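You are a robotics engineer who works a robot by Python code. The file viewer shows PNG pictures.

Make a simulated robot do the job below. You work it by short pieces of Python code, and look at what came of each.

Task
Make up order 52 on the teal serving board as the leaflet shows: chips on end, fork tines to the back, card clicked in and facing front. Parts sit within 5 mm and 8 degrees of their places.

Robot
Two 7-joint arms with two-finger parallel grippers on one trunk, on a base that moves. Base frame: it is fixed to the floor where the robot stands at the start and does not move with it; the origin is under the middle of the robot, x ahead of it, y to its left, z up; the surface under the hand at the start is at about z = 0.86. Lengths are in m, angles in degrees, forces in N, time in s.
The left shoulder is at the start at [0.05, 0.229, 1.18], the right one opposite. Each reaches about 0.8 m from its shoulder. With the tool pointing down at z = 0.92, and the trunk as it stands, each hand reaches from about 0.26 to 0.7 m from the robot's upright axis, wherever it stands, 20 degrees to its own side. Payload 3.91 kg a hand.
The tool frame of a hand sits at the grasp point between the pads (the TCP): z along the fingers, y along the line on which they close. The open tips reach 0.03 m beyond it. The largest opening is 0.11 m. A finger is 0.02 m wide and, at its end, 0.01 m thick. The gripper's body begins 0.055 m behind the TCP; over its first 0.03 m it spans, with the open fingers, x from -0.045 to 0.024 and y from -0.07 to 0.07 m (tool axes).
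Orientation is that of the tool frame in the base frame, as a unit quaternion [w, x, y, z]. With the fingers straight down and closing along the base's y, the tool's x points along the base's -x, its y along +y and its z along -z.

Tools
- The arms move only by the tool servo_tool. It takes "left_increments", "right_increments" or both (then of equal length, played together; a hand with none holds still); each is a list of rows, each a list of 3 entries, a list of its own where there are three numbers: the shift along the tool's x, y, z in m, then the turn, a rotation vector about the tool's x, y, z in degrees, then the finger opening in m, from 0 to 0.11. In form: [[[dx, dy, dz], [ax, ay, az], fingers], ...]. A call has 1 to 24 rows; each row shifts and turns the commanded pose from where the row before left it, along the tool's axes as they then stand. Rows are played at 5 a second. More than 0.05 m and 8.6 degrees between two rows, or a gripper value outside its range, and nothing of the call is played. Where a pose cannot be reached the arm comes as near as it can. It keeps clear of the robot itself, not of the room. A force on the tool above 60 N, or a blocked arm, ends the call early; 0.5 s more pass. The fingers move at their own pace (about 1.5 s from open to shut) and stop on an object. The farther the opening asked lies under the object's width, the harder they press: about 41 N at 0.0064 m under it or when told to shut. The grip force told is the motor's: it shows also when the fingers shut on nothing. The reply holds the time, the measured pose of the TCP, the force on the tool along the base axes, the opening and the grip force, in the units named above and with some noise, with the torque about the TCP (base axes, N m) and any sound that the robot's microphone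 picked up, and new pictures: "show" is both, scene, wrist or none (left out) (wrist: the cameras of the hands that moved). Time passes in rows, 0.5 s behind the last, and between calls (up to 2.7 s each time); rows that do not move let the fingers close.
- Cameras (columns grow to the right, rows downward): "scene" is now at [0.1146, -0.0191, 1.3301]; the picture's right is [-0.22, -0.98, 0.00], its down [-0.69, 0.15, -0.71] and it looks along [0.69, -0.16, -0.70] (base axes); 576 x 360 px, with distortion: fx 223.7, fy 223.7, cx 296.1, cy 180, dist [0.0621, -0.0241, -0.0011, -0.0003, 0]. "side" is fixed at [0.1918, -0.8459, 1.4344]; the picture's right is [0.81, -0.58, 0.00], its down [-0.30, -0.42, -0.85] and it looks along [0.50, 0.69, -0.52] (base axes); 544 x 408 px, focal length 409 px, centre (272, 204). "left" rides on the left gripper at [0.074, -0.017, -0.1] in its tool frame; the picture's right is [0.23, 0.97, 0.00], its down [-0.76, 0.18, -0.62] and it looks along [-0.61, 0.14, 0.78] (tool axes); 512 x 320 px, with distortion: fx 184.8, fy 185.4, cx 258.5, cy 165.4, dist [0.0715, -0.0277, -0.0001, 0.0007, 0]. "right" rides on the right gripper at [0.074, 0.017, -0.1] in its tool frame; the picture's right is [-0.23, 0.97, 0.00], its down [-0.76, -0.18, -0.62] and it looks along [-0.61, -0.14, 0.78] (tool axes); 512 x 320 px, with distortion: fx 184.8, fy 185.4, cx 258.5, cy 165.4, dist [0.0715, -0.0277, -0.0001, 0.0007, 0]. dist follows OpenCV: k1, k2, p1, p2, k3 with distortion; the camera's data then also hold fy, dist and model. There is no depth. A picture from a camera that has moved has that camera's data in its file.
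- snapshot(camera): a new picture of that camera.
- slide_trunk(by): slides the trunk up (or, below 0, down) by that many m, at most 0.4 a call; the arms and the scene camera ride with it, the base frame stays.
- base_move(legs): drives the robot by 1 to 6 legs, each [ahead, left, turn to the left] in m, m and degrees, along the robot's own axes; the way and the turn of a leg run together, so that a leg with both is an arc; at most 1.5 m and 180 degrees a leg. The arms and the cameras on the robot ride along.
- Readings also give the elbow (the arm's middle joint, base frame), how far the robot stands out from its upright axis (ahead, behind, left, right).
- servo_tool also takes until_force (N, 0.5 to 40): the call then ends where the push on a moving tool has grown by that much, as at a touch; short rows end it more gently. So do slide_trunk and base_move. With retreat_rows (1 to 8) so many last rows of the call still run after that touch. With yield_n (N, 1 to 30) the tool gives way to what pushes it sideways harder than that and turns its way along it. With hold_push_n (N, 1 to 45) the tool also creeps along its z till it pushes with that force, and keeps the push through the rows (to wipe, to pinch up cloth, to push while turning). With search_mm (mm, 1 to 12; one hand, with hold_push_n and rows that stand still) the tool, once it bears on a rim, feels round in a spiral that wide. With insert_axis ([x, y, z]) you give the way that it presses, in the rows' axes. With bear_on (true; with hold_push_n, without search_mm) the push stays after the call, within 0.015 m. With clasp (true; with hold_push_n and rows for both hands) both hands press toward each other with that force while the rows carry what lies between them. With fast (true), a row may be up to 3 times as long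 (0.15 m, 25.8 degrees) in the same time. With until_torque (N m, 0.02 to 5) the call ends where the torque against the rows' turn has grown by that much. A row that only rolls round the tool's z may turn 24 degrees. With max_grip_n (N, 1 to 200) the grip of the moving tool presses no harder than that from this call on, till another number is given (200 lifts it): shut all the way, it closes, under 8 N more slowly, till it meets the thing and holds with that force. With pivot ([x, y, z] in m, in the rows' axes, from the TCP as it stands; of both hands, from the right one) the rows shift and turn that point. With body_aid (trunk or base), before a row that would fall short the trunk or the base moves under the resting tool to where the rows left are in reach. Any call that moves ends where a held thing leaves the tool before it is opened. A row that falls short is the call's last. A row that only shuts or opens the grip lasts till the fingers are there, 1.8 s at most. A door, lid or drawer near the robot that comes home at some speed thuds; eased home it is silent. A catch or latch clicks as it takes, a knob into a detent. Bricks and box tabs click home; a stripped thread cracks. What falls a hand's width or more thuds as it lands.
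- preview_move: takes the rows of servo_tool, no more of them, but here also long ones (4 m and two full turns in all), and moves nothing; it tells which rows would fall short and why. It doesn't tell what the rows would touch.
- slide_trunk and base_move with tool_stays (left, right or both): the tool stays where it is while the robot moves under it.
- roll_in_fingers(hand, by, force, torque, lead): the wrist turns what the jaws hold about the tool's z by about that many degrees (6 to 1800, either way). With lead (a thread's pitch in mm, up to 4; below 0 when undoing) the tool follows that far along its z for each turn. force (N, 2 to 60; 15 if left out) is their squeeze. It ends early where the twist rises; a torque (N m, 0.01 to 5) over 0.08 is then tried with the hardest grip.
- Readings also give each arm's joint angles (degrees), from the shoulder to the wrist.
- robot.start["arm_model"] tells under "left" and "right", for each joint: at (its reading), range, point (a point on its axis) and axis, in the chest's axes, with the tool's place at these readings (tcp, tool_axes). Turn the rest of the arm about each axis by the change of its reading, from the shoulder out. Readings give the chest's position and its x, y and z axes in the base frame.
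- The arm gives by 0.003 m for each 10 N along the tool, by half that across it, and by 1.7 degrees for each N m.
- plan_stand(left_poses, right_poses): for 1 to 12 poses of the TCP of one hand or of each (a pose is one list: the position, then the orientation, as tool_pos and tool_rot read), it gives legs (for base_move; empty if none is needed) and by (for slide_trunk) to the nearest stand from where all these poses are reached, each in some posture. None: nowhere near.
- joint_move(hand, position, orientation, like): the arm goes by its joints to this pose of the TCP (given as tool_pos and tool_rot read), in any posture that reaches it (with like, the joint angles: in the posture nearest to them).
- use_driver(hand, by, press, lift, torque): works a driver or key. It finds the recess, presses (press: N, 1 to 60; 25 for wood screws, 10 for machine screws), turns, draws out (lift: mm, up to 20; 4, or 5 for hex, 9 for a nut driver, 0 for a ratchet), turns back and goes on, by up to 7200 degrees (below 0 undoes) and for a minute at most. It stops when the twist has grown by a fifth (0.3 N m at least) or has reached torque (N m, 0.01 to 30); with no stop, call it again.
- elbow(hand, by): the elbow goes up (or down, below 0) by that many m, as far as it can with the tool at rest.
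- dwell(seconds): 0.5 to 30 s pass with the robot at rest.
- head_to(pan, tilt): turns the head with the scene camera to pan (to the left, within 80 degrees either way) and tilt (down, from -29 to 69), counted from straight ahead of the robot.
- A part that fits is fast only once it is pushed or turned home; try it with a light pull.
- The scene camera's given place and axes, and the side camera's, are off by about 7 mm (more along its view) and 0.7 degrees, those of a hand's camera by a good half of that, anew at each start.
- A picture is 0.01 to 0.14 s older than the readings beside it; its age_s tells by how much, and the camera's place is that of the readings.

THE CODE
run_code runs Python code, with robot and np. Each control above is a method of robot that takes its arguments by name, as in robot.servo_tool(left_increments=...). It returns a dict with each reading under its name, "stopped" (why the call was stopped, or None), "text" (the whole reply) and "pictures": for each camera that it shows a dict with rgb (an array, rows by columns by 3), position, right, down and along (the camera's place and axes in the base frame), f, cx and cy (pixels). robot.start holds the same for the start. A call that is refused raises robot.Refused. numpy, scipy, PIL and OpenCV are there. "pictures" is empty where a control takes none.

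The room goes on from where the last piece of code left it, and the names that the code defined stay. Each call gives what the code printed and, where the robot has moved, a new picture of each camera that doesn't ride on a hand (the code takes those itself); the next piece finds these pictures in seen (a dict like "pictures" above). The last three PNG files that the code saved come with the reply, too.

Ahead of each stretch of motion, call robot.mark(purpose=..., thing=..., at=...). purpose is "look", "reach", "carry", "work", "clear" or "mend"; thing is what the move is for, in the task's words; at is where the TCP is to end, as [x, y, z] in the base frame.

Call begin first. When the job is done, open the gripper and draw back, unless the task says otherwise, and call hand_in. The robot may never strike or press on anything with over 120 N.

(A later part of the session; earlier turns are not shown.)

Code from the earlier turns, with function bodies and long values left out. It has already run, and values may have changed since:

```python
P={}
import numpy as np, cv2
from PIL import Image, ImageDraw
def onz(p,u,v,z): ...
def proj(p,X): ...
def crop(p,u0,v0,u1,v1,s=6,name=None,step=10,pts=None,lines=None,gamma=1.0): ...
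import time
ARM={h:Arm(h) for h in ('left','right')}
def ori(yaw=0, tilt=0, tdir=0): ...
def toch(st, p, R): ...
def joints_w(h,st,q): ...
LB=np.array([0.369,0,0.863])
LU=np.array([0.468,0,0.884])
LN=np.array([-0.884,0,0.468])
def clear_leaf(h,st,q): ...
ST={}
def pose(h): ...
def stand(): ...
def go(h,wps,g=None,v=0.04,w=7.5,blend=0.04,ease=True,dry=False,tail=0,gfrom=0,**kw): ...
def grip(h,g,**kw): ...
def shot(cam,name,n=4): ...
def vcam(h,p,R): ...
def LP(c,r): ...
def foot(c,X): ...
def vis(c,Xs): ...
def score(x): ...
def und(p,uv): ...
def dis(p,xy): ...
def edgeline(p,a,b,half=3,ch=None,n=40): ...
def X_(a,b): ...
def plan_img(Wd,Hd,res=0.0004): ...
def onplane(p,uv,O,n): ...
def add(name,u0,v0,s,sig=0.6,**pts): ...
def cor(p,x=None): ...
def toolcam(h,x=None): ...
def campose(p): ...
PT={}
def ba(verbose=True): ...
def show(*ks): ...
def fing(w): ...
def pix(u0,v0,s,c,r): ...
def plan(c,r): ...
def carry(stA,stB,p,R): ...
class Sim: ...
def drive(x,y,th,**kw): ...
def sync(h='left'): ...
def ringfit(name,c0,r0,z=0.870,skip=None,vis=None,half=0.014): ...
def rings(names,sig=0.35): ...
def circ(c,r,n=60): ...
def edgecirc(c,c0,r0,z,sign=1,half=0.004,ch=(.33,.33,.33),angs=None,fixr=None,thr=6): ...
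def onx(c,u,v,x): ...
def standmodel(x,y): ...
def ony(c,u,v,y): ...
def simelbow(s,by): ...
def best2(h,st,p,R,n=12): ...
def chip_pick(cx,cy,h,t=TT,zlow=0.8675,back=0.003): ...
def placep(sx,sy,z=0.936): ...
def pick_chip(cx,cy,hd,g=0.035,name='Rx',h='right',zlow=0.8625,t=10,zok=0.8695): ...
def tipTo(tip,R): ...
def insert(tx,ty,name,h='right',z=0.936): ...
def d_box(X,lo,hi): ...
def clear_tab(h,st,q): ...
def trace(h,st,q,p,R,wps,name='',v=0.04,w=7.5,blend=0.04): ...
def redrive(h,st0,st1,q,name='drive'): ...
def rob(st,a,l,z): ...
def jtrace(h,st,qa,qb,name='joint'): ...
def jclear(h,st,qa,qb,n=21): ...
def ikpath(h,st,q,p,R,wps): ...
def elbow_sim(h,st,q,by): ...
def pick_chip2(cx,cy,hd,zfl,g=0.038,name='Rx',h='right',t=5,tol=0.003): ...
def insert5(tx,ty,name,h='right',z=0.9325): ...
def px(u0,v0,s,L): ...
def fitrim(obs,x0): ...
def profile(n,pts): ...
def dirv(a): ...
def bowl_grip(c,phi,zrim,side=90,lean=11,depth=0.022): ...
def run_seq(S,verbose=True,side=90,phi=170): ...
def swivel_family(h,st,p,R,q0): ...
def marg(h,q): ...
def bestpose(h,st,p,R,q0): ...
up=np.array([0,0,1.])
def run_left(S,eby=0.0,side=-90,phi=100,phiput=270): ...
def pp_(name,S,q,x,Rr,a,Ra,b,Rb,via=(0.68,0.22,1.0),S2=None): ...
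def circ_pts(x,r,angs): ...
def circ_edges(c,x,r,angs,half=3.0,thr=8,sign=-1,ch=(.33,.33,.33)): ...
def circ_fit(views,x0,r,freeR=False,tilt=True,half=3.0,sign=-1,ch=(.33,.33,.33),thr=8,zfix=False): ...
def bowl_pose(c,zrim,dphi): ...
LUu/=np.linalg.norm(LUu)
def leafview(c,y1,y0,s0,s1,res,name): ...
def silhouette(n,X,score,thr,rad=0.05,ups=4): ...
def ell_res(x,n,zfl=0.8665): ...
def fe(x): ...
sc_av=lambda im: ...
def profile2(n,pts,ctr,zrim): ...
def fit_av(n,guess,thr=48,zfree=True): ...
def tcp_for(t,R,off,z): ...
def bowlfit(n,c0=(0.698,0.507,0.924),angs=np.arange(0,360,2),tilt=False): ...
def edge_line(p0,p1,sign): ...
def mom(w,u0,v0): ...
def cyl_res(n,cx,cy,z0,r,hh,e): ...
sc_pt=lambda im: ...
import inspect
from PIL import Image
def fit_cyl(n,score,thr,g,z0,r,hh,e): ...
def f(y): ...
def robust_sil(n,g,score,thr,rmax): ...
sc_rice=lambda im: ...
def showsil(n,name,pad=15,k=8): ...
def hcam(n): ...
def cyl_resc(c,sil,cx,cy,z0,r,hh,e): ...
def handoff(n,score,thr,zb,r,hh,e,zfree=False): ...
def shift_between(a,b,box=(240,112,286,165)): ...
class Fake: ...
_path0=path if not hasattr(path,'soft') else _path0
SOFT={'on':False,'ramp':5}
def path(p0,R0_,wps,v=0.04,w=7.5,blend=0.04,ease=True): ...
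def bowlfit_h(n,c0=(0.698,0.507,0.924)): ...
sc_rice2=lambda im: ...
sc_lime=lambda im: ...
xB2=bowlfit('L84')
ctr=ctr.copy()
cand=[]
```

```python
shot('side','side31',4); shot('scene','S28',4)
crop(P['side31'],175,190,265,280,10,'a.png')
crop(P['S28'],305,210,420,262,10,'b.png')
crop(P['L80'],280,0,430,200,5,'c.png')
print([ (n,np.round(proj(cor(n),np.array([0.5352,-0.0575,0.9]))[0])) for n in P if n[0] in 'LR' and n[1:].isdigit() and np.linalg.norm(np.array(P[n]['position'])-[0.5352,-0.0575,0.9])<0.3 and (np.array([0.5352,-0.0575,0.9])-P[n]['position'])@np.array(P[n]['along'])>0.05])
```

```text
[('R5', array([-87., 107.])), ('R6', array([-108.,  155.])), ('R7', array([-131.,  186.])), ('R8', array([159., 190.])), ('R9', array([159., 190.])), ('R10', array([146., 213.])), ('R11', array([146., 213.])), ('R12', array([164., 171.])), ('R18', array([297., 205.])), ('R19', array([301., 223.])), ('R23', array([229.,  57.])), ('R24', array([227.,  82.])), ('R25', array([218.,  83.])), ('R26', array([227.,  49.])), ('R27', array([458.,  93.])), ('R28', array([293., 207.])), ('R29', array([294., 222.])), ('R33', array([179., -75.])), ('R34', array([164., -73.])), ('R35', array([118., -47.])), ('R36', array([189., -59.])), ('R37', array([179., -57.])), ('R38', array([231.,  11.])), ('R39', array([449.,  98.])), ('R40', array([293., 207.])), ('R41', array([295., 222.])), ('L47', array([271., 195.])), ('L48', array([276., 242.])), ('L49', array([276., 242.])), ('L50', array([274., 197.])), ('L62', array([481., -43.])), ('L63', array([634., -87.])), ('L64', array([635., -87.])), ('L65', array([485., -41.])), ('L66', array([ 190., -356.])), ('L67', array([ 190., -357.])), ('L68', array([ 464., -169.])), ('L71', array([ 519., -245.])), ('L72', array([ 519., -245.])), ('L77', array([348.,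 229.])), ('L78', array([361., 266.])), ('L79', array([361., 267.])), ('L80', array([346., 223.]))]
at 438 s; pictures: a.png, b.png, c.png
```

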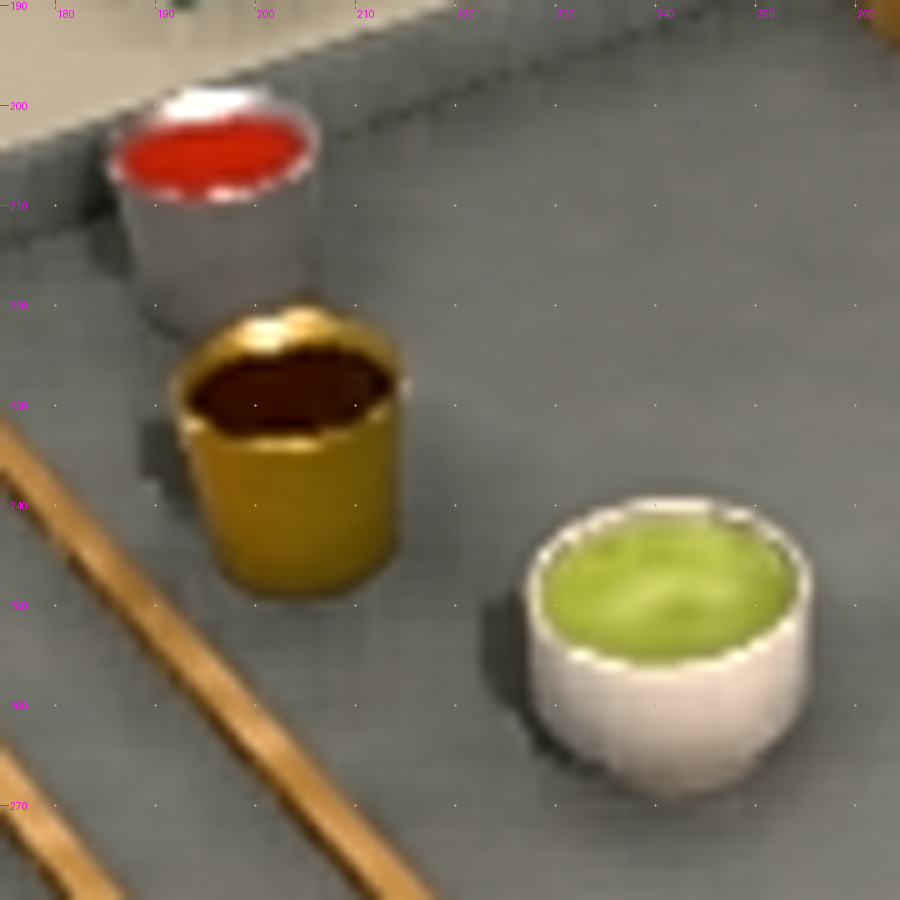

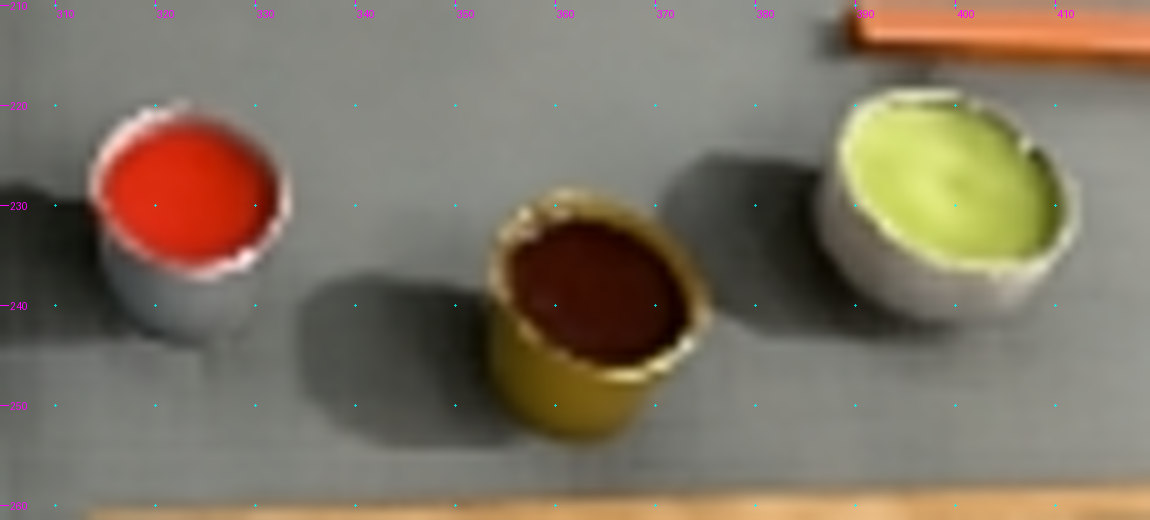

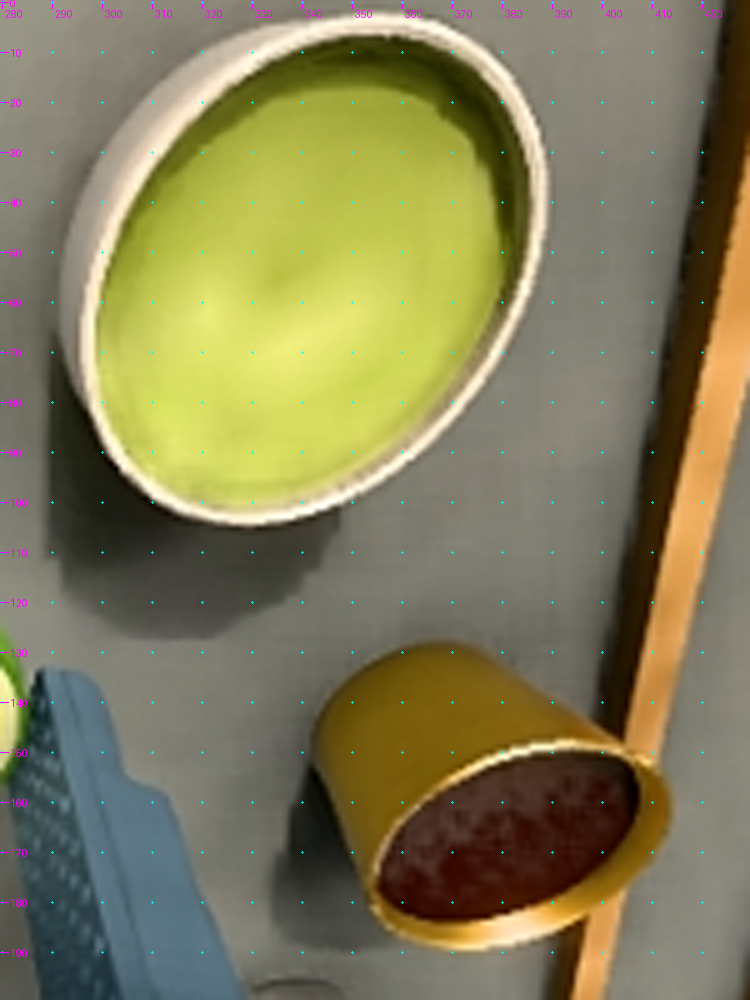

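```python
SOFT['on']=False
SAU={'red':((0.5352,-0.0575),0.911,(0.6554,0.196)),'brown':((0.5033,-0.158),0.912,(0.6552,0.274)),'green':((0.536,-0.2615),0.9045,(0.6552,0.3522))}
def run_sau(S,order=('red','brown','green'),eby=0,ypick=90,yput=90,fork=True,fy=(90,180)):
    h='left'; q=np.radians(ST['left_joint angles']); st0=np.array(stand()); x,Rr=pose(h)
    # leave the bowl
    q,x,Rr=trace(h,st0,q,x,Rr,[(np.array([0.70,0.40,1.02]),None),(np.array([0.66,0.15,1.03]),ori(ypick,0,0))],'out')
    x,Rr=redrive(h,st0,S,q)
    if eby: q=elbow_sim(h,S,q,eby)
    for i,k in enumerate(order):
        a,zr,b=SAU[k]; Ra=ori(ypick,0,0); Rb=ori(yput,0,0); pa=np.array([*a,zr+0.01]); pb=np.array([*b,zr+0.014])
        w=[(pa+0.06*up,Ra),(pa,Ra)]
        if i: w=[(x+0.06*up,Rr),(np.array([0.63,0.08,1.0]),None)]+w
        q,x,Rr=trace(h,S,q,x,Rr,w,k)
        q,x,Rr=trace(h,S,q,x,Rr,[(x+0.065*up,Rr),(np.array([0.645,0.08,0.99]),None),(pb+0.06*up,Rb),(pb,Rb)],k+'put')
    if fork:
        Ra=ori(fy[0],0,0); Rb=ori(fy[1],0,0); pa=np.array([0.606,-0.33,0.898]); pb=np.array([0.68,0.1265,0.903])
        q,x,Rr=trace(h,S,q,x,Rr,[(x+0.06*up,Rr),(np.array([0.63,0.05,1.0]),None),(pa+0.06*up,Ra),(pa,Ra)],'fork')
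        q,x,Rr=trace(h,S,q,x,Rr,[(x+0.06*up,Rr),(pb+0.06*up,Rb),(pb,Rb)],'forkput')
st0=np.array(stand()); print(st0, ST['left_joint angles'])
for y in (0.05,-0.03,-0.08):
    print('--- y',y); S=st0.copy(); S[1]=y
    run_sau(S)
```

```text
[  0.0968       0.0493     -44.38010662   1.2741    ] [48.8, 109.6, -89.7, 68.8, -60.3, 60.2, -99.7]
--- y 0.05
out      n 10 err 0.0000 marg 32 table 0.106 leaf 0.079 q [ 40.  96. -53. 112. -91.  76. -27.] elb [0.509 0.4   1.293] rob [0.05 0.54 0.02]
drive    left table 0.130 tcp [0.66  0.151 1.03 ]
red      n 9 err 0.0000 marg 20 table 0.021 leaf -0.033 q [  41.   51.  -61.  112. -121.   90.    7.] elb [0.557 0.242 1.123] rob [ 0.19  0.46 -0.15]
redput   n 12 err 0.0000 marg 19 table 0.025 leaf -0.027 q [ 27.  95. -62. 107. -96.  56. -31.] elb [0.513 0.398 1.287] rob [0.05 0.54 0.01]
brown    n 15 err 0.0000 marg 12 table 0.022 leaf -0.015 q [  47.   31.  -63.   98. -125.   96.   10.] elb [0.542 0.14  1.093] rob [ 0.26  0.38 -0.18]
brownput n 17 err 0.0000 marg 12 table 0.026 leaf -0.017 q [ 22. 105. -68. 104. -85.  43. -45.] elb [0.495 0.407 1.333] rob [0.03 0.53 0.06]
green    n 19 err 0.0000 marg 11 table 0.015 leaf -0.027 q [  54.   13.  -59.   67. -131.   93.   -2.] elb [0.509 0.038 1.101] rob [ 0.3   0.28 -0.17]
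greenput n 21 err 0.0001 marg 11 table 0.019 leaf -0.028 q [ 18. 109. -76.  97. -69.  34. -66.] elb [0.488 0.407 1.352] rob [0.03 0.53 0.08]
fork     n 22 err 0.0179 marg 1 table -0.001 leaf -0.048 q [  71.  -12.  -52.    3. -134.   73.  -30.] elb [ 0.441 -0.08   1.188] rob [ 0.34  0.15 -0.09]
forkput  n 17 err 0.1714 marg 1 table -0.020 leaf 0.062 q [  60.   34.  -21.    3. -142.   84.    9.] elb [0.578 0.133 1.161] rob [ 0.29  0.4  -0.11]
--- y -0.03
out      n 10 err 0.0000 marg 32 table 0.106 leaf 0.079 q [ 40.  96. -53. 112. -91.  76. -27.] elb [0.509 0.4   1.293] rob [0.05 0.54 0.02]
drive    left table 0.130 tcp [0.66  0.071 1.03 ]
red      n 8 err 0.0000 marg 17 table 0.021 leaf -0.015 q [  34.   67.  -60.  122. -119.   81.    6.] elb [0.549 0.238 1.166] rob [ 0.14  0.51 -0.11]
redput   n 12 err 0.0000 marg 17 table 0.025 leaf -0.008 q [ 29. 104. -73. 104. -86.  45. -45.] elb [0.491 0.332 1.326] rob [0.03 0.53 0.05]
brown    n 15 err 0.0000 marg 15 table 0.022 leaf -0.006 q [  39.   45.  -60.  113. -124.   94.   12.] elb [0.548 0.139 1.102] rob [ 0.2   0.44 -0.17]
brownput n 17 err 0.0000 marg 14 table 0.026 leaf -0.005 q [ 27. 109. -81.  97. -71.  38. -65.] elb [0.477 0.337 1.35 ] rob [0.02 0.53 0.08]
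green    n 19 err 0.0001 marg 10 table 0.015 leaf -0.020 q [  45.   26.  -55.   88. -130.   97.    1.] elb [0.527 0.038 1.079] rob [ 0.26  0.35 -0.19]
greenput n 21 err 0.0001 marg 9 table 0.019 leaf -0.019 q [ 28. 109. -91.  86. -53.  35. -89.] elb [0.474 0.34  1.348] rob [0.01 0.53 0.07]
fork     n 22 err 0.0002 marg 8 table -0.002 leaf -0.045 q [  53.   11.  -48.   54. -138.   91.  -17.] elb [ 0.505 -0.047  1.1  ] rob [ 0.3   0.27 -0.17]
forkput  n 17 err 0.0000 marg 8 table 0.003 leaf -0.063 q [ -20.   55.   18.   99. -123.   90.   41.] elb [0.443 0.311 1.105] rob [ 0.01  0.49 -0.17]
--- y -0.08
out      n 10 err 0.0000 marg 32 table 0.106 leaf 0.079 q [ 40.  96. -53. 112. -91.  76. -27.] elb [0.509 0.4   1.293] rob [0.05 0.54 0.02]
drive    left table 0.130 tcp [0.66  0.021 1.03 ]
red      n 7 err 0.0000 marg 13 table 0.021 leaf 0.016 q [  31.   78.  -62.  126. -118.   73.    4.] elb [0.538 0.227 1.208] rob [ 0.1   0.53 -0.07]
redput   n 12 err 0.0000 marg 13 table 0.025 leaf 0.025 q [ 32. 107. -81. 100. -79.  41. -57.] elb [0.478 0.29  1.339] rob [0.01 0.53 0.06]
brown    n 15 err 0.0000 marg 15 table 0.022 leaf 0.013 q [  34.   54.  -58.  121. -124.   91.   11.] elb [0.546 0.14  1.12 ] rob [ 0.17  0.47 -0.15]
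brownput n 17 err 0.0000 marg 16 table 0.026 leaf 0.012 q [ 32. 110. -90.  91. -63.  37. -78.] elb [0.467 0.295 1.35 ] rob [0.   0.53 0.08]
green    n 19 err 0.0001 marg 9 table 0.015 leaf -0.005 q [  39.   34.  -52.   98. -130.   98.    2.] elb [0.531 0.038 1.075] rob [ 0.23  0.39 -0.2 ]
greenput n 21 err 0.0001 marg 9 table 0.019 leaf -0.007 q [  36.  109. -101.   77.  -44.   38. -102.] elb [0.467 0.298 1.337] rob [0.   0.53 0.06]
fork     n 22 err 0.1200 marg 1 table 0.040 leaf 0.056 q [-65. 146.  31. 100. -72.  37.   2.] elb [ 0.583 -0.004  1.37 ] rob [0.29 0.39 0.1 ]
forkput  n 17 err 0.0001 marg 2 table 0.003 leaf 0.096 q [-21. 105. -31.  97. -76.  36.  43.] elb [0.533 0.236 1.332] rob [0.09 0.53 0.06]
at 438 s; pictures: none, as the robot has not moved
```

```python
for y,th,eby in [(0.05,-44.4,0.06),(-0.03,-44.4,0.06),(-0.06,-44.4,0.04),(-0.03,-44.4,0.10)]:
    print('--- y',y,th,eby); S=st0.copy(); S[1]=y; S[2]=th
    run_sau(S,eby=eby)
print(np.degrees(ARM['left'].rng).round())
```

```text
--- y 0.05 -44.4 0.06
out      n 10 err 0.0000 marg 32 table 0.106 leaf 0.079 q [ 40.  96. -53. 112. -91.  76. -27.] elb [0.509 0.4   1.293] rob [0.05 0.54 0.02]
drive    left table 0.130 tcp [0.66  0.151 1.03 ]
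elbow    q [ -2. 107. -21. 112. -82.  63. -28.] elb [0.517 0.378 1.355] table 0.130
red      n 9 err 0.0189 marg 1 table 0.035 leaf 0.098 q [-65. 146.  24. 115. -89.  35.  22.] elb [0.584 0.127 1.369] rob [0.29 0.4  0.09]
redput   n 12 err 0.0002 marg 2 table 0.025 leaf 0.070 q [-13. 101. -28. 107. -91.  48. -30.] elb [0.527 0.378 1.317] rob [0.08 0.54 0.04]
brown    n 15 err 0.0832 marg 1 table 0.045 leaf 0.076 q [-65. 146.  35. 114. -84.  40.  22.] elb [0.583 0.125 1.371] rob [0.29 0.39 0.1 ]
brownput n 16 err 0.0001 marg 2 table 0.026 leaf -0.036 q [ -45.   57.   38.  104. -115.   85.  -53.] elb [0.407 0.44  1.152] rob [-0.05  0.5  -0.12]
green    n 19 err 0.1547 marg 1 table 0.047 leaf -0.027 q [-65. 146.  39. 106. -77.  40.  13.] elb [0.582 0.124 1.372] rob [0.3  0.39 0.1 ]
greenput n 18 err 0.0001 marg 2 table 0.019 leaf -0.037 q [ -50.   51.   48.   97. -115.   84.  -67.] elb [0.373 0.45  1.146] rob [-0.08  0.48 -0.13]
fork     n 22 err 0.2131 marg 1 table 0.040 leaf -0.029 q [-65. 146.  38.  97. -71.  38.   2.] elb [0.582 0.124 1.372] rob [0.3  0.39 0.1 ]
forkput  n 17 err 0.0000 marg 2 table 0.003 leaf 0.109 q [-59. 119.   6.  98. -75.  34.  62.] elb [0.582 0.271 1.338] rob [0.19 0.5  0.06]
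--- y -0.03 -44.4 0.06
out      n 10 err 0.0000 marg 32 table 0.106 leaf 0.079 q [ 40.  96. -53. 112. -91.  76. -27.] elb [0.509 0.4   1.293] rob [0.05 0.54 0.02]
drive    left table 0.130 tcp [0.66  0.071 1.03 ]
elbow    q [ -2. 107. -21. 112. -82.  63. -28.] elb [0.517 0.298 1.355] table 0.130
red      n 8 err 0.0002 marg 1 table 0.021 leaf 0.116 q [ -65.  132.   20.  122. -104.   39.   24.] elb [0.594 0.118 1.348] rob [0.25 0.45 0.07]
redput   n 12 err 0.0002 marg 6 table 0.025 leaf 0.072 q [ -1. 108. -52. 104. -78.  36. -47.] elb [0.512 0.303 1.356] rob [0.06 0.53 0.08]
brown    n 15 err 0.0350 marg 1 table 0.045 leaf 0.076 q [-65. 146.  28. 118. -92.  37.  28.] elb [0.584 0.046 1.369] rob [0.29 0.4  0.1 ]
brownput n 16 err 0.0001 marg 2 table 0.026 leaf 0.065 q [ 11. 111. -71.  97. -64.  32. -69.] elb [0.493 0.318 1.365] rob [0.04 0.53 0.09]
green    n 19 err 0.0988 marg 1 table 0.047 leaf 0.061 q [-65. 146.  34. 109. -80.  39.  15.] elb [0.583 0.045 1.371] rob [0.29 0.39 0.1 ]
greenput n 19 err 0.0002 marg 2 table 0.019 leaf 0.059 q [ 23. 109. -88.  86. -50.  34. -91.] elb [0.479 0.335 1.351] rob [0.02 0.53 0.08]
fork     n 22 err 0.1545 marg 1 table 0.040 leaf 0.056 q [-65. 146.  34.  99. -72.  38.   2.] elb [0.583 0.045 1.371] rob [0.29 0.39 0.1 ]
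forkput  n 17 err 0.0001 marg 2 table 0.003 leaf 0.089 q [-37. 104. -10.  99. -83.  41.  53.] elb [0.545 0.274 1.318] rob [0.11 0.53 0.04]
--- y -0.06 -44.4 0.04
out      n 10 err 0.0000 marg 32 table 0.106 leaf 0.079 q [ 40.  96. -53. 112. -91.  76. -27.] elb [0.509 0.4   1.293] rob [0.05 0.54 0.02]
drive    left table 0.130 tcp [0.66  0.041 1.03 ]
elbow    q [  6. 102. -26. 112. -86.  68. -27.] elb [0.514 0.278 1.333] table 0.130
red      n 7 err 0.0001 marg 15 table 0.021 leaf -0.066 q [   5.   63.  -28.  125. -124.   89.   -2.] elb [0.506 0.241 1.128] rob [ 0.08  0.5  -0.15]
redput   n 12 err 0.0001 marg 14 table 0.025 leaf -0.062 q [  4. 109. -60. 102. -73.  34. -55.] elb [0.504 0.279 1.361] rob [0.05 0.53 0.09]
brown    n 15 err 0.0191 marg 1 table 0.036 leaf 0.076 q [-65. 146.  24. 120. -96.  35.  31.] elb [0.584 0.017 1.369] rob [0.29 0.4  0.09]
brownput n 16 err 0.0001 marg 2 table 0.026 leaf 0.064 q [ 15. 111. -77.  94. -57.  32. -78.] elb [0.487 0.294 1.364] rob [0.03 0.53 0.09]
green    n 19 err 0.0791 marg 1 table 0.047 leaf 0.061 q [-65. 146.  32. 110. -81.  38.  16.] elb [0.583 0.015 1.37 ] rob [0.29 0.39 0.1 ]
greenput n 19 err 0.0002 marg 2 table 0.019 leaf 0.057 q [ 29. 109. -95.  81. -45.  35. -98.] elb [0.473 0.311 1.345] rob [0.01 0.53 0.07]
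fork     n 22 err 0.1335 marg 1 table 0.040 leaf 0.056 q [-65. 146.  32. 100. -72.  37.   2.] elb [0.583 0.015 1.37 ] rob [0.29 0.39 0.1 ]
forkput  n 17 err 0.0001 marg 2 table 0.003 leaf 0.091 q [-26. 104. -24.  98. -80.  39.  48.] elb [0.537 0.254 1.325] rob [0.09 0.53 0.05]
--- y -0.03 -44.4 0.1
out      n 10 err 0.0000 marg 32 table 0.106 leaf 0.079 q [ 40.  96. -53. 112. -91.  76. -27.] elb [0.509 0.4   1.293] rob [0.05 0.54 0.02]
drive    left table 0.130 tcp [0.66  0.071 1.03 ]
elbow    q [-11. 115. -20. 112. -75.  54. -30.] elb [0.521 0.272 1.394] table 0.130
red      n 8 err 0.0001 marg 2 table 0.021 leaf 0.159 q [ -64.  134.   18.  122. -103.   37.   25.] elb [0.593 0.109 1.355] rob [0.26 0.45 0.08]
redput   n 12 err 0.0001 marg 7 table 0.025 leaf 0.073 q [ -3. 109. -51. 104. -77.  35. -47.] elb [0.513 0.3   1.359] rob [0.07 0.53 0.08]
brown    n 15 err 0.0350 marg 1 table 0.045 leaf 0.076 q [-65. 146.  28. 118. -92.  37.  28.] elb [0.584 0.046 1.369] rob [0.29 0.4  0.1 ]
brownput n 16 err 0.0001 marg 2 table 0.026 leaf 0.065 q [ 11. 111. -71.  97. -64.  32. -69.] elb [0.493 0.318 1.365] rob [0.04 0.53 0.09]
green    n 19 err 0.0988 marg 1 table 0.047 leaf 0.061 q [-65. 146.  34. 109. -80.  39.  15.] elb [0.583 0.045 1.371] rob [0.29 0.39 0.1 ]
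greenput n 19 err 0.0002 marg 2 table 0.019 leaf 0.059 q [ 23. 109. -88.  86. -50.  34. -91.] elb [0.479 0.335 1.351] rob [0.02 0.53 0.08]
fork     n 22 err 0.1545 marg 1 table 0.040 leaf 0.056 q [-65. 146.  34.  99. -72.  38.   2.] elb [0.583 0.045 1.371] rob [0.29 0.39 0.1 ]
forkput  n 17 err 0.0001 marg 2 table 0.003 leaf 0.089 q [-37. 104. -10.  99. -83.  41.  53.] elb [0.545 0.274 1.318] rob [0.11 0.53 0.04]
[[ -66.  170.]
 [ -23.  147.]
 [-147.  147.]
 [   2.  144.]
 [-164.  164.]
 [-115.  115.]
 [-172.  172.]]
at 438 s; pictures: none, as the robot has not moved
```

```python
def qtrace(h,st,q,p,R,wps,M):
    A=ARM[h]; poses=_path0(p,R,wps,0.045,8,0.04,False)
    for pp,RR in poses:
        q,e=A.ik(*toch(st,pp,RR),q); M['e']=max(M['e'],e); M['m']=min(M['m'],np.degrees(np.minimum(q-A.rng[:,0],A.rng[:,1]-q)).min()); M['l']=min(M['l'],clear_leaf(h,st,q))
    x,Rr,pts=joints_w(h,st,q); return q,x,Rr
def score_sau(S,order=('red','brown','green'),ypick=90,yput=90,fy=(90,180),fork=True,out=(0.66,0.15,1.03)):
    h='left'; q=np.radians(ST['left_joint angles']); st0=np.array(stand()); x,Rr=pose(h); res={}
    M={'e':0,'m':99,'l':9}
    if out is not None: q,x,Rr=qtrace(h,st0,q,x,Rr,[(np.array([0.70,0.40,1.02]),None),(np.array(out),ori(ypick,0,0))],M)
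    x,Rr,_=joints_w(h,S,q)
    for i,k in enumerate(order):
        M={'e':0,'m':99,'l':9}
        a,zr,b=SAU[k]; Ra=ori(ypick,0,0); Rb=ori(yput,0,0); pa=np.array([*a,zr+0.01]); pb=np.array([*b,zr+0.014])
        w=[(pa+0.06*up,Ra),(pa,Ra)]
        if i: w=[(x+0.06*up,Rr),(np.array([0.63,0.08,1.0]),None)]+w
        q,x,Rr=qtrace(h,S,q,x,Rr,w,M)
        q,x,Rr=qtrace(h,S,q,x,Rr,[(x+0.065*up,Rr),(np.array([0.645,0.08,0.99]),None),(pb+0.06*up,Rb),(pb,Rb)],M)
        res[k]=(round(M['e'],4),round(M['m']),round(M['l'],3))
    if fork:
        M={'e':0,'m':99,'l':9}
        Ra=ori(fy[0],0,0); Rb=ori(fy[1],0,0); pa=np.array([0.606,-0.33,0.898]); pb=np.array([0.68,0.1265,0.903])
        q,x,Rr=qtrace(h,S,q,x,Rr,[(x+0.06*up,Rr),(np.array([0.63,0.05,1.0]),None),(pa+0.06*up,Ra),(pa,Ra)],M)
        q,x,Rr=qtrace(h,S,q,x,Rr,[(x+0.06*up,Rr),(pb+0.06*up,Rb),(pb,Rb)],M)
        res['fork']=(round(M['e'],4),round(M['m']),round(M['l'],3))
    return {k:tuple(float(a) for a in v) for k,v in res.items()}
t0=time.time()
for th in (-44.4,-30,-15):
    for y in (-0.10,-0.14,-0.18):
        S=np.array([0.097,y,th,1.274]); print(th,y,score_sau(S))
print(time.time()-t0)
```

```text
-44.4 -0.1 {'red': (0.0, 11.0, 0.033), 'brown': (0.0001, 13.0, 0.022), 'green': (0.0002, 7.0, -0.001), 'fork': (0.1065, 1.0, 0.056)}
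-44.4 -0.14 {'red': (0.0001, 10.0, 0.062), 'brown': (0.0001, 10.0, 0.043), 'green': (0.0002, 9.0, 0.027), 'fork': (0.081, 1.0, 0.056)}
-44.4 -0.18 {'red': (0.0001, 9.0, 0.064), 'brown': (0.0001, 6.0, 0.052), 'green': (0.0002, 11.0, 0.043), 'fork': (0.0571, 1.0, 0.056)}
-30 -0.1 {'red': (0.0, 21.0, -0.04), 'brown': (0.0, 12.0, -0.038), 'green': (0.0001, 11.0, -0.039), 'fork': (0.0001, 11.0, -0.042)}
-30 -0.14 {'red': (0.0, 18.0, -0.013), 'brown': (0.0, 15.0, -0.014), 'green': (0.0001, 10.0, -0.018), 'fork': (0.0001, 11.0, -0.022)}
-30 -0.18 {'red': (0.0, 17.0, 0.022), 'brown': (0.0, 17.0, 0.011), 'green': (0.0001, 11.0, 0.01), 'fork': (0.0001, 11.0, -0.002)}
-15 -0.1 {'red': (0.0, 14.0, -0.031), 'brown': (0.0, 11.0, -0.019), 'green': (0.0, 14.0, -0.023), 'fork': (0.012, 1.0, -0.017)}
-15 -0.14 {'red': (0.0, 16.0, -0.026), 'brown': (0.0, 11.0, -0.02), 'green': (0.0001, 13.0, -0.023), 'fork': (0.0002, 10.0, -0.014)}
-15 -0.18 {'red': (0.0, 19.0, -0.02), 'brown': (0.0, 12.0, -0.02), 'green': (0.0001, 13.0, -0.022), 'fork': (0.0001, 16.0, 0.004)}
3.343488931655884
at 438 s; pictures: none, as the robot has not moved
```

```python
out_=[]
for order in [('red','brown','green'),('green','brown','red')]:
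  for th in (-38,-44.4,-52,-60):
    for x_ in (0.097,0.06):
      for y in (-0.10,-0.14,-0.18):
        S=np.array([x_,y,th,1.274]); rs=score_sau(S,order=order)
        sa=[rs[k] for k in order]
        sc=min(min(a[1] for a in sa)/15,min(a[2] for a in sa)/0.05) if max(a[0] for a in sa)<0.001 else -1
        out_.append((round(sc,2),order[0],th,x_,y,rs))
out_.sort(key=lambda a:-a[0])
for a in out_[:10]: print(a)
```

```text
(0.73, 'red', -52, 0.06, -0.1, {'red': (0.0, 14.0, 0.063), 'brown': (0.0001, 15.0, 0.054), 'green': (0.0002, 11.0, 0.039), 'fork': (0.0685, 1.0, 0.056)})
(0.72, 'red', -44.4, 0.06, -0.14, {'red': (0.0, 17.0, 0.054), 'brown': (0.0001, 16.0, 0.042), 'green': (0.0002, 13.0, 0.036), 'fork': (0.0002, 11.0, 0.004)})
(0.7, 'green', -44.4, 0.06, -0.14, {'green': (0.0001, 20.0, 0.035), 'brown': (0.0002, 16.0, 0.036), 'red': (0.0001, 17.0, 0.06), 'fork': (0.0002, 11.0, 0.003)})
(0.66, 'green', -52, 0.06, -0.1, {'green': (0.0001, 20.0, 0.04), 'brown': (0.0001, 15.0, 0.033), 'red': (0.0001, 14.0, 0.06), 'fork': (0.0685, 1.0, 0.079)})
(0.64, 'red', -44.4, 0.06, -0.18, {'red': (0.0, 16.0, 0.057), 'brown': (0.0001, 13.0, 0.043), 'green': (0.0002, 17.0, 0.032), 'fork': (0.0002, 13.0, 0.024)})
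(0.62, 'green', -38, 0.097, -0.18, {'green': (0.0001, 18.0, 0.035), 'brown': (0.0002, 11.0, 0.031), 'red': (0.0001, 12.0, 0.06), 'fork': (0.0002, 8.0, 0.009)})
(0.6, 'green', -44.4, 0.06, -0.18, {'green': (0.0001, 9.0, 0.031), 'brown': (0.0001, 13.0, 0.044), 'red': (0.0001, 16.0, 0.06), 'fork': (0.0002, 13.0, 0.024)})
(0.58, 'red', -38, 0.097, -0.18, {'red': (0.0, 12.0, 0.053), 'brown': (0.0001, 11.0, 0.037), 'green': (0.0002, 11.0, 0.029), 'fork': (0.0002, 9.0, 0.009)})
(0.56, 'green', -44.4, 0.097, -0.14, {'green': (0.0001, 19.0, 0.043), 'brown': (0.0002, 10.0, 0.028), 'red': (0.0002, 10.0, 0.06), 'fork': (0.081, 1.0, 0.079)})
(0.54, 'red', -44.4, 0.097, -0.14, {'red': (0.0001, 10.0, 0.062), 'brown': (0.0001, 10.0, 0.043), 'green': (0.0002, 9.0, 0.027), 'fork': (0.081, 1.0, 0.056)})
at 438 s; pictures: none, as the robot has not moved
```

```python
def score2(S,order=('red','brown','green'),zc=0.99,xv=0.645):
    h='left'; q=np.radians(ST['left_joint angles']); x,Rr,_=joints_w(h,S,q)
    for i,k in enumerate(order):
        a,zr,b=SAU[k]; Ra=ori(90,0,0); Rb=ori(90,0,0); pa=np.array([*a,zr+0.01]); pb=np.array([*b,zr+0.014])
        w=[(np.array([xv-0.015,0.08,zc+0.02]),None),(pa+0.06*up,Ra),(pa,Ra)]
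        if i: w=[(x+0.06*up,Rr)]+w
        q,x,Rr=trace(h,S,q,x,Rr,w,k)
        q,x,Rr=trace(h,S,q,x,Rr,[(x+0.065*up,Rr),(np.array([xv,0.08,zc]),None),(pb+0.06*up,Rb),(pb,Rb)],k+'put')
    Ra=ori(90,0,0); Rb=ori(180,0,0); pa=np.array([0.606,-0.33,0.898]); pb=np.array([0.68,0.1265,0.903])
    q,x,Rr=trace(h,S,q,x,Rr,[(x+0.08*up,Rr),(np.array([0.65,0.05,1.03]),None),(pa+0.06*up,Ra),(pa,Ra)],'fork')
    q,x,Rr=trace(h,S,q,x,Rr,[(x+0.08*up,Rr),(pb+0.08*up,Rb),(pb,Rb)],'forkput')
for S in ([0.06,-0.15,-44.4,1.274],[0.065,-0.17,-44.4,1.274],[0.06,-0.15,-48,1.274]):
    print(S); score2(np.array(S))
```

```text
[0.06, -0.15, -44.4, 1.274]
red      n 13 err 0.0000 marg 17 table 0.021 leaf 0.075 q [  33.   92.  -69.  123. -111.   59.   -8.] elb [0.481 0.192 1.269] rob [ 0.06  0.54 -0.  ]
redput   n 12 err 0.0000 marg 16 table 0.025 leaf 0.053 q [ 40. 105. -90.  84. -66.  45. -78.] elb [0.44  0.224 1.323] rob [0.01 0.53 0.05]
brown    n 15 err 0.0000 marg 15 table 0.022 leaf 0.050 q [  32.   71.  -58.  123. -118.   79.    4.] elb [0.507 0.135 1.18 ] rob [ 0.12  0.52 -0.09]
brownput n 17 err 0.0000 marg 16 table 0.026 leaf 0.045 q [ 41. 105. -99.  71. -50.  45. -98.] elb [0.438 0.226 1.318] rob [0.01 0.53 0.04]
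green    n 19 err 0.0000 marg 16 table 0.015 leaf 0.049 q [  35.   48.  -50.  104. -124.   93.   -2.] elb [0.507 0.038 1.102] rob [ 0.19  0.45 -0.17]
greenput n 21 err 0.0001 marg 16 table 0.019 leaf 0.036 q [  43.   98. -114.   49.  -25.   50. -122.] elb [0.456 0.216 1.288] rob [0.03 0.54 0.01]
fork     n 23 err 0.0002 marg 11 table -0.002 leaf 0.034 q [  41.   30.  -41.   77. -134.   95.  -19.] elb [ 0.494 -0.051  1.076] rob [ 0.24  0.37 -0.2 ]
forkput  n 18 err 0.0001 marg 8 table 0.003 leaf 0.012 q [ -29.   56.   34.   83. -119.   86.   20.] elb [0.393 0.212 1.122] rob [-0.02  0.49 -0.15]
[0.065, -0.17, -44.4, 1.274]
red      n 12 err 0.0000 marg 15 table 0.021 leaf 0.081 q [  32.   95.  -71.  125. -111.   56.   -9.] elb [0.478 0.18  1.286] rob [0.05 0.54 0.01]
redput   n 12 err 0.0000 marg 15 table 0.025 leaf 0.056 q [ 41. 106. -93.  82. -63.  44. -82.] elb [0.44  0.207 1.325] rob [0.   0.53 0.05]
brown    n 15 err 0.0000 marg 13 table 0.022 leaf 0.061 q [  29.   75.  -58.  126. -118.   76.    4.] elb [0.507 0.131 1.195] rob [ 0.11  0.52 -0.08]
brownput n 17 err 0.0000 marg 13 table 0.026 leaf 0.045 q [  44.  105. -103.   68.  -47.   46. -103.] elb [0.44  0.209 1.316] rob [0.   0.53 0.04]
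green    n 19 err 0.0001 marg 17 table 0.015 leaf 0.055 q [  32.   51.  -48.  108. -124.   92.   -2.] elb [0.509 0.038 1.104] rob [ 0.17  0.46 -0.17]
greenput n 21 err 0.0001 marg 16 table 0.019 leaf 0.035 q [  47.   96. -123.   44.  -18.   52. -128.] elb [0.463 0.194 1.278] rob [0.03 0.54 0.  ]
fork     n 23 err 0.0002 marg 11 table -0.002 leaf 0.041 q [  38.   33.  -40.   82. -133.   96.  -19.] elb [ 0.497 -0.05   1.072] rob [ 0.22  0.39 -0.2 ]
forkput  n 18 err 0.0001 marg 8 table 0.003 leaf 0.023 q [ -31.   54.   38.   82. -120.   87.   17.] elb [0.389 0.196 1.119] rob [-0.02  0.49 -0.15]
[0.06, -0.15, -48, 1.274]
red      n 12 err 0.0000 marg 15 table 0.021 leaf 0.097 q [  31.   97.  -72.  125. -111.   54.   -6.] elb [0.491 0.177 1.294] rob [0.05 0.54 0.02]
redput   n 12 err 0.0000 marg 14 table 0.025 leaf 0.059 q [ 43. 109. -98.  84. -61.  42. -81.] elb [0.448 0.209 1.332] rob [-0.01  0.53  0.06]
brown    n 15 err 0.0000 marg 13 table 0.022 leaf 0.065 q [  26.   77.  -56.  126. -117.   75.    6.] elb [0.518 0.129 1.201] rob [ 0.1   0.53 -0.07]
brownput n 17 err 0.0000 marg 13 table 0.026 leaf 0.048 q [  47.  108. -108.   70.  -45.   44. -102.] elb [0.445 0.213 1.323] rob [-0.01  0.53  0.05]
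green    n 19 err 0.0001 marg 16 table 0.015 leaf 0.057 q [  29.   51.  -43.  107. -124.   93.   -2.] elb [0.51  0.038 1.1  ] rob [ 0.16  0.46 -0.17]
greenput n 21 err 0.0002 marg 15 table 0.019 leaf 0.038 q [  55.  100. -131.   48.  -19.   50. -127.] elb [0.465 0.202 1.287] rob [0.01 0.54 0.01]
fork     n 23 err 0.0598 marg 1 table 0.040 leaf 0.050 q [-65. 146.  20.  96. -63.  33.  -7.] elb [ 0.552 -0.102  1.368] rob [0.29 0.4  0.09]
forkput  n 18 err 0.0000 marg 2 table 0.003 leaf 0.111 q [-10. 105. -53.  84. -50.  33.  13.] elb [0.505 0.152 1.336] rob [0.07 0.53 0.06]
at 438 s; pictures: none, as the robot has not moved
```

```python
robot.mark(purpose='reach',thing='red sauce',at=[0.535,-0.0575,0.921])
r=drive(0.06,-0.155,-44.4)
sync('left'); SOFT['on']=True; SOFT['ramp']=2
Rs_=ori(90,0,0)
wps=[(np.array([0.63,0.08,1.01]),None),(np.array([0.545,-0.045,0.995]),Rs_),(np.array([0.5352,-0.0575,0.965]),Rs_)]
go('left',wps,g=0.068,dry=True)
go('left',wps+[(np.array([0.5352,-0.0575,0.921]),Rs_)],g=0.068,dry=True)
```

```text
t 440.1 left pos [0.6826 0.2828 0.9997] z [ 0.003  0.003 -1.   ] y [-0.996  0.089 -0.003] F [1.2, -0.1, 0.7] T [0.0, -0.01, 0.01] w 0.0476 gf 0.0
   q [48.6, 109.6, -89.5, 69.1, -60.8, 60.0, -99.2] elb [0.4194, 0.2444, 1.3333] leaf 0.089 stand [  0.061  -0.142 -44.105   1.274] stop None ['stops so far: 1, the hardest at 78 N']
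   xyh [0.06, -0.1413, -44.2] out [0.405, 0.295, 0.793, 0.594]
sim n 12 err 0.0001 marg 16 leaf 0.072 q [  36.   94.  -64.  127. -105.   66.   -9.] elbow [0.475 0.208 1.284]
every row is in reach
sim n 13 err 0.0002 marg 16 leaf 0.072 q [  32.   90.  -67.  123. -111.   61.   -7.] elbow [0.484 0.198 1.261]
every row is in reach
at 440 s; pictures: scene, side
```

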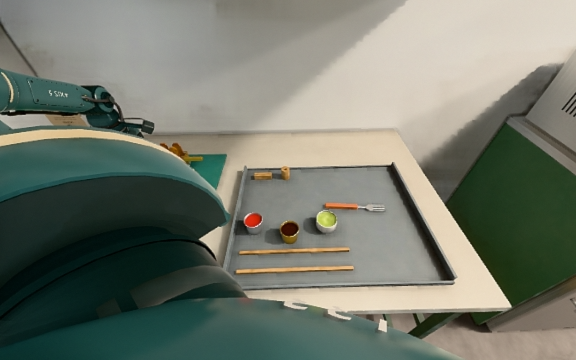

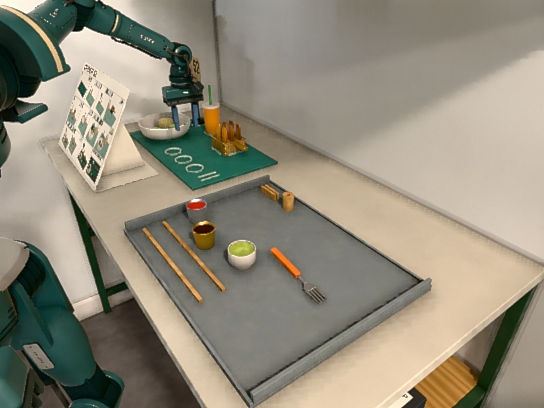

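```python
shot('left','L85',4)
Image.fromarray(P['L85']['rgb']).resize((1024,640)).save('b.png')
sync('left')
r=go('left',wps,g=0.068)
shot('left','L86',4)
Image.fromarray(P['L86']['rgb']).resize((1024,640)).save('a.png')
```

```text
t 443.5 left pos [ 0.5344 -0.0568  0.9645] z [ 0.001  0.001 -1.   ] y [-1.     0.006 -0.001] F [-0.6, 0.3, -0.2] T [-0.01, 0.0, -0.02] w 0.0682 gf 0.0
   q [34.5, 94.8, -63.4, 127.5, -105.5, 65.1, -8.9] elb [0.4757, 0.2073, 1.2842] leaf 0.096 stand [  0.06   -0.145 -44.109   1.274] stop None ["left joints allow a turn about the tool's z of: [160.0, -180.0]", 'stops so far: 1, the hardest at 78 N']
   miss mm [-0.8  0.7 -0.5] deg 0.34
at 444 s; pictures: scene, side, b.png, a.png
```

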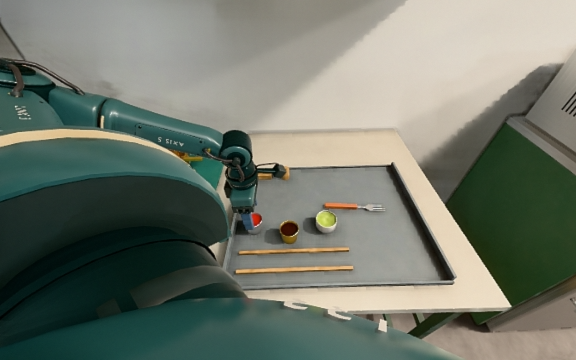

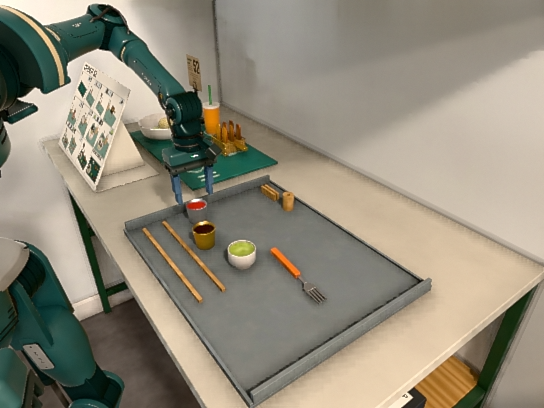

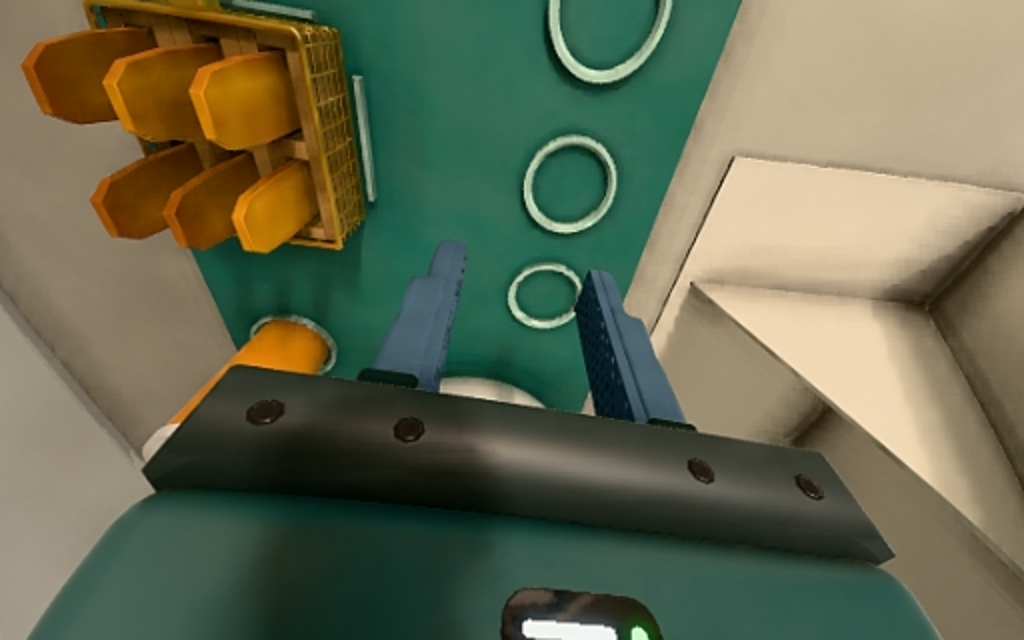

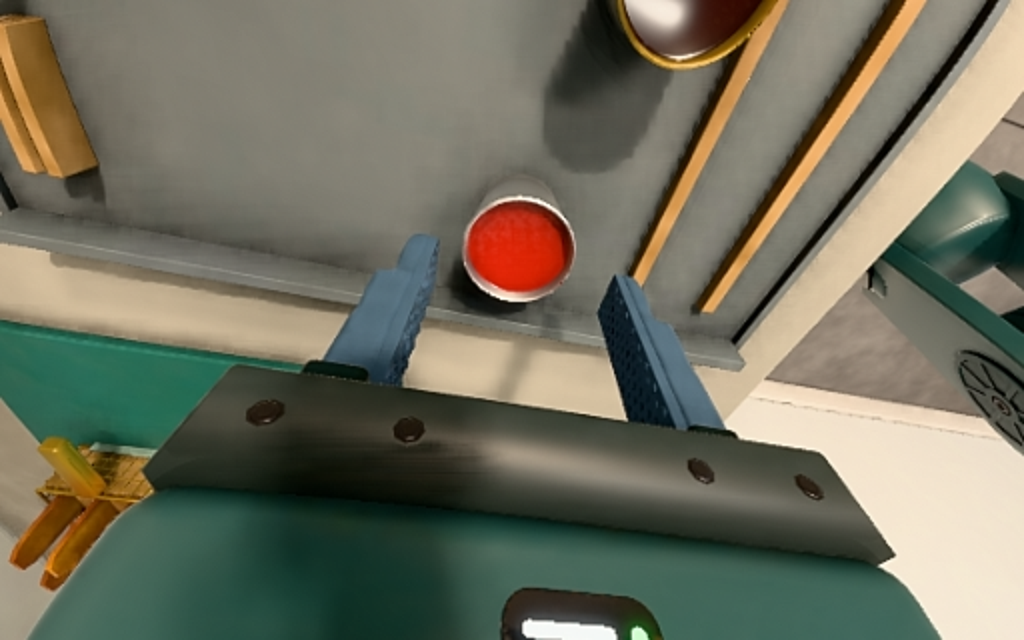

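```python
def circ3(c0,r,n=48):
    a=np.linspace(0,2*np.pi,n,endpoint=False); return np.c_[c0[0]+r*np.cos(a),c0[1]+r*np.sin(a),np.full(n,c0[2])]
def overlay(c,circs,name,k=8,pad=12):
    im=Image.fromarray(c['rgb']); Wd,Hd=im.size; im=im.resize((Wd*k,Hd*k),Image.BICUBIC); d_=ImageDraw.Draw(im); al=[]
    for X in circs:
        uv=proj(c,X); al.append(uv)
        for u,v in uv: d_.ellipse([(u+.5)*k-1.5,(v+.5)*k-1.5,(u+.5)*k+1.5,(v+.5)*k+1.5],fill=(0,0,255))
    al=np.vstack(al); lo=(al.min(0)-pad)*k; hi=(al.max(0)+pad)*k
    im.crop((int(lo[0]),int(lo[1]),int(hi[0]),int(hi[1]))).save(name)
c=hcam('L86')
xr,k,m=circ_fit([(c,np.arange(0,360,4))],np.array([0.5352,-0.0575,0.911,0,0]),0.025,half=2.5,sign=-1,thr=4,tilt=False); print(xr,k,m)
overlay(c,[circ3(xr[:3],0.025),circ3([xr[0],xr[1],0.8665],0.020)],'a.png',k=10)
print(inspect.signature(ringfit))
for nm,b in [('s1',(0.6552,0.3522)),('s2',(0.6552,0.274)),('s3',(0.6554,0.196))]:
    print(nm,ringfit('L85',b,0.025))
```

```text
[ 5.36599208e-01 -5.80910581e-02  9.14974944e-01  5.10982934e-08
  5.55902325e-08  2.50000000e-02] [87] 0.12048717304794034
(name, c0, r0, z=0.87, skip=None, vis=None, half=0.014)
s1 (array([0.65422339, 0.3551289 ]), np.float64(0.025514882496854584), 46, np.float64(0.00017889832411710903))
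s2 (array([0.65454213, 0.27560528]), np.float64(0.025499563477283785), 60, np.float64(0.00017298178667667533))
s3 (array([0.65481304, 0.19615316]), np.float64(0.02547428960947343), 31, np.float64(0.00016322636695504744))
at 444 s; pictures: a.png
```

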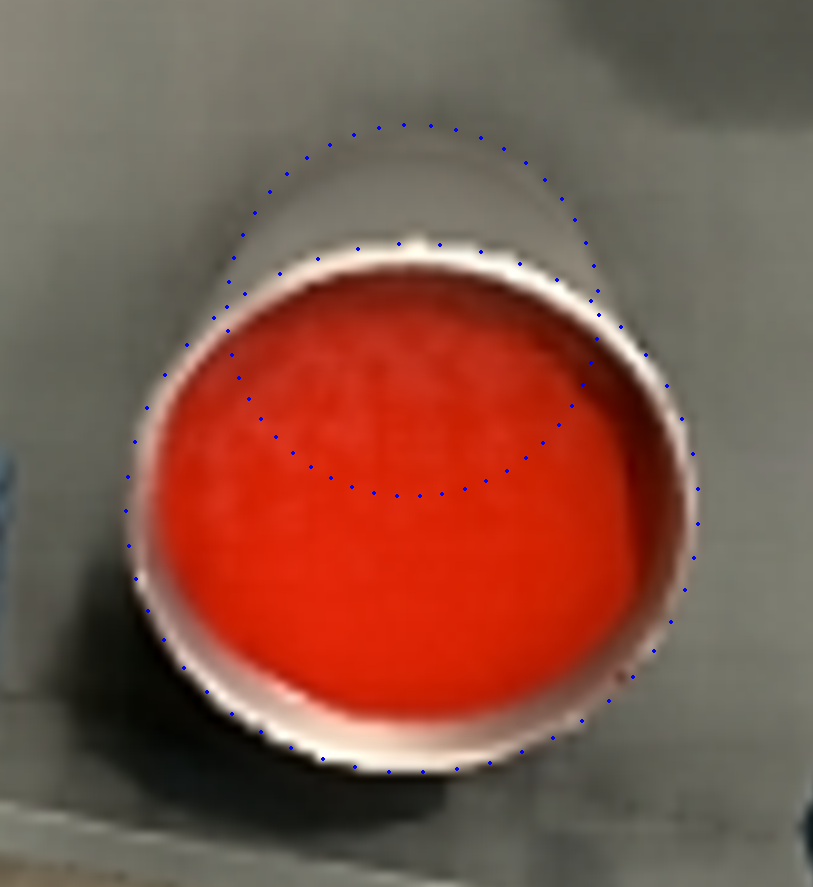

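```python
sync('left')
r=go('left',[(np.array([0.5362,-0.0562,0.921]),Rs_)],v=0.02)
shot('left','L87',4)
c1,c2=hcam('L86'),hcam('L87')
xr,k,m=circ_fit([(c2,np.arange(0,360,4))],np.array([0.5362,-0.0562,0.911,0,0]),0.0257,half=3,sign=-1,thr=4,tilt=False); print(xr.round(4),k,m)
xr2,k,m=circ_fit([(c1,np.arange(0,360,4)),(c2,np.arange(0,360,4))],np.array([0.5362,-0.0562,0.911,0,0]),0.0257,half=3,sign=-1,thr=4,tilt=False,freeR=True); print(xr2.round(4),k,m)
p,R=P['L87']['pose']['left']; print('in tool',(R.T@(xr[:3]-p)).round(4))
overlay(c2,[circ3(xr[:3],0.0257),circ3([xr[0],xr[1],0.8665],0.020)],'a.png',k=8)
```

```text
t 445.0 left pos [ 0.5371 -0.0561  0.9199] z [-0.006 -0.003 -1.   ] y [-1.    -0.006  0.006] F [-1.2, 0.2, 0.1] T [0.01, 0.0, 0.0] w 0.0682 gf 0.0
   q [30.9, 90.2, -66.5, 122.3, -110.3, 60.2, -8.2] elb [0.483, 0.1973, 1.2631] leaf 0.076 stand [  0.06   -0.145 -44.109   1.274] stop None ["left joints allow a turn about the tool's z of: [160.0, -180.0]", 'stops so far: 1, the hardest at 78 N']
   miss mm [ 0.9  0.1 -1.1] deg 0.49
[ 0.5359 -0.0558  0.9108  0.     -0.      0.0257] [84] 0.23328765203251256
[ 0.5362 -0.0564  0.9116  0.     -0.      0.0255] [86, 85] 0.19283503320414325
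in tool [-0.0003  0.0012  0.0091]
at 445 s; pictures: scene, side, a.png
```

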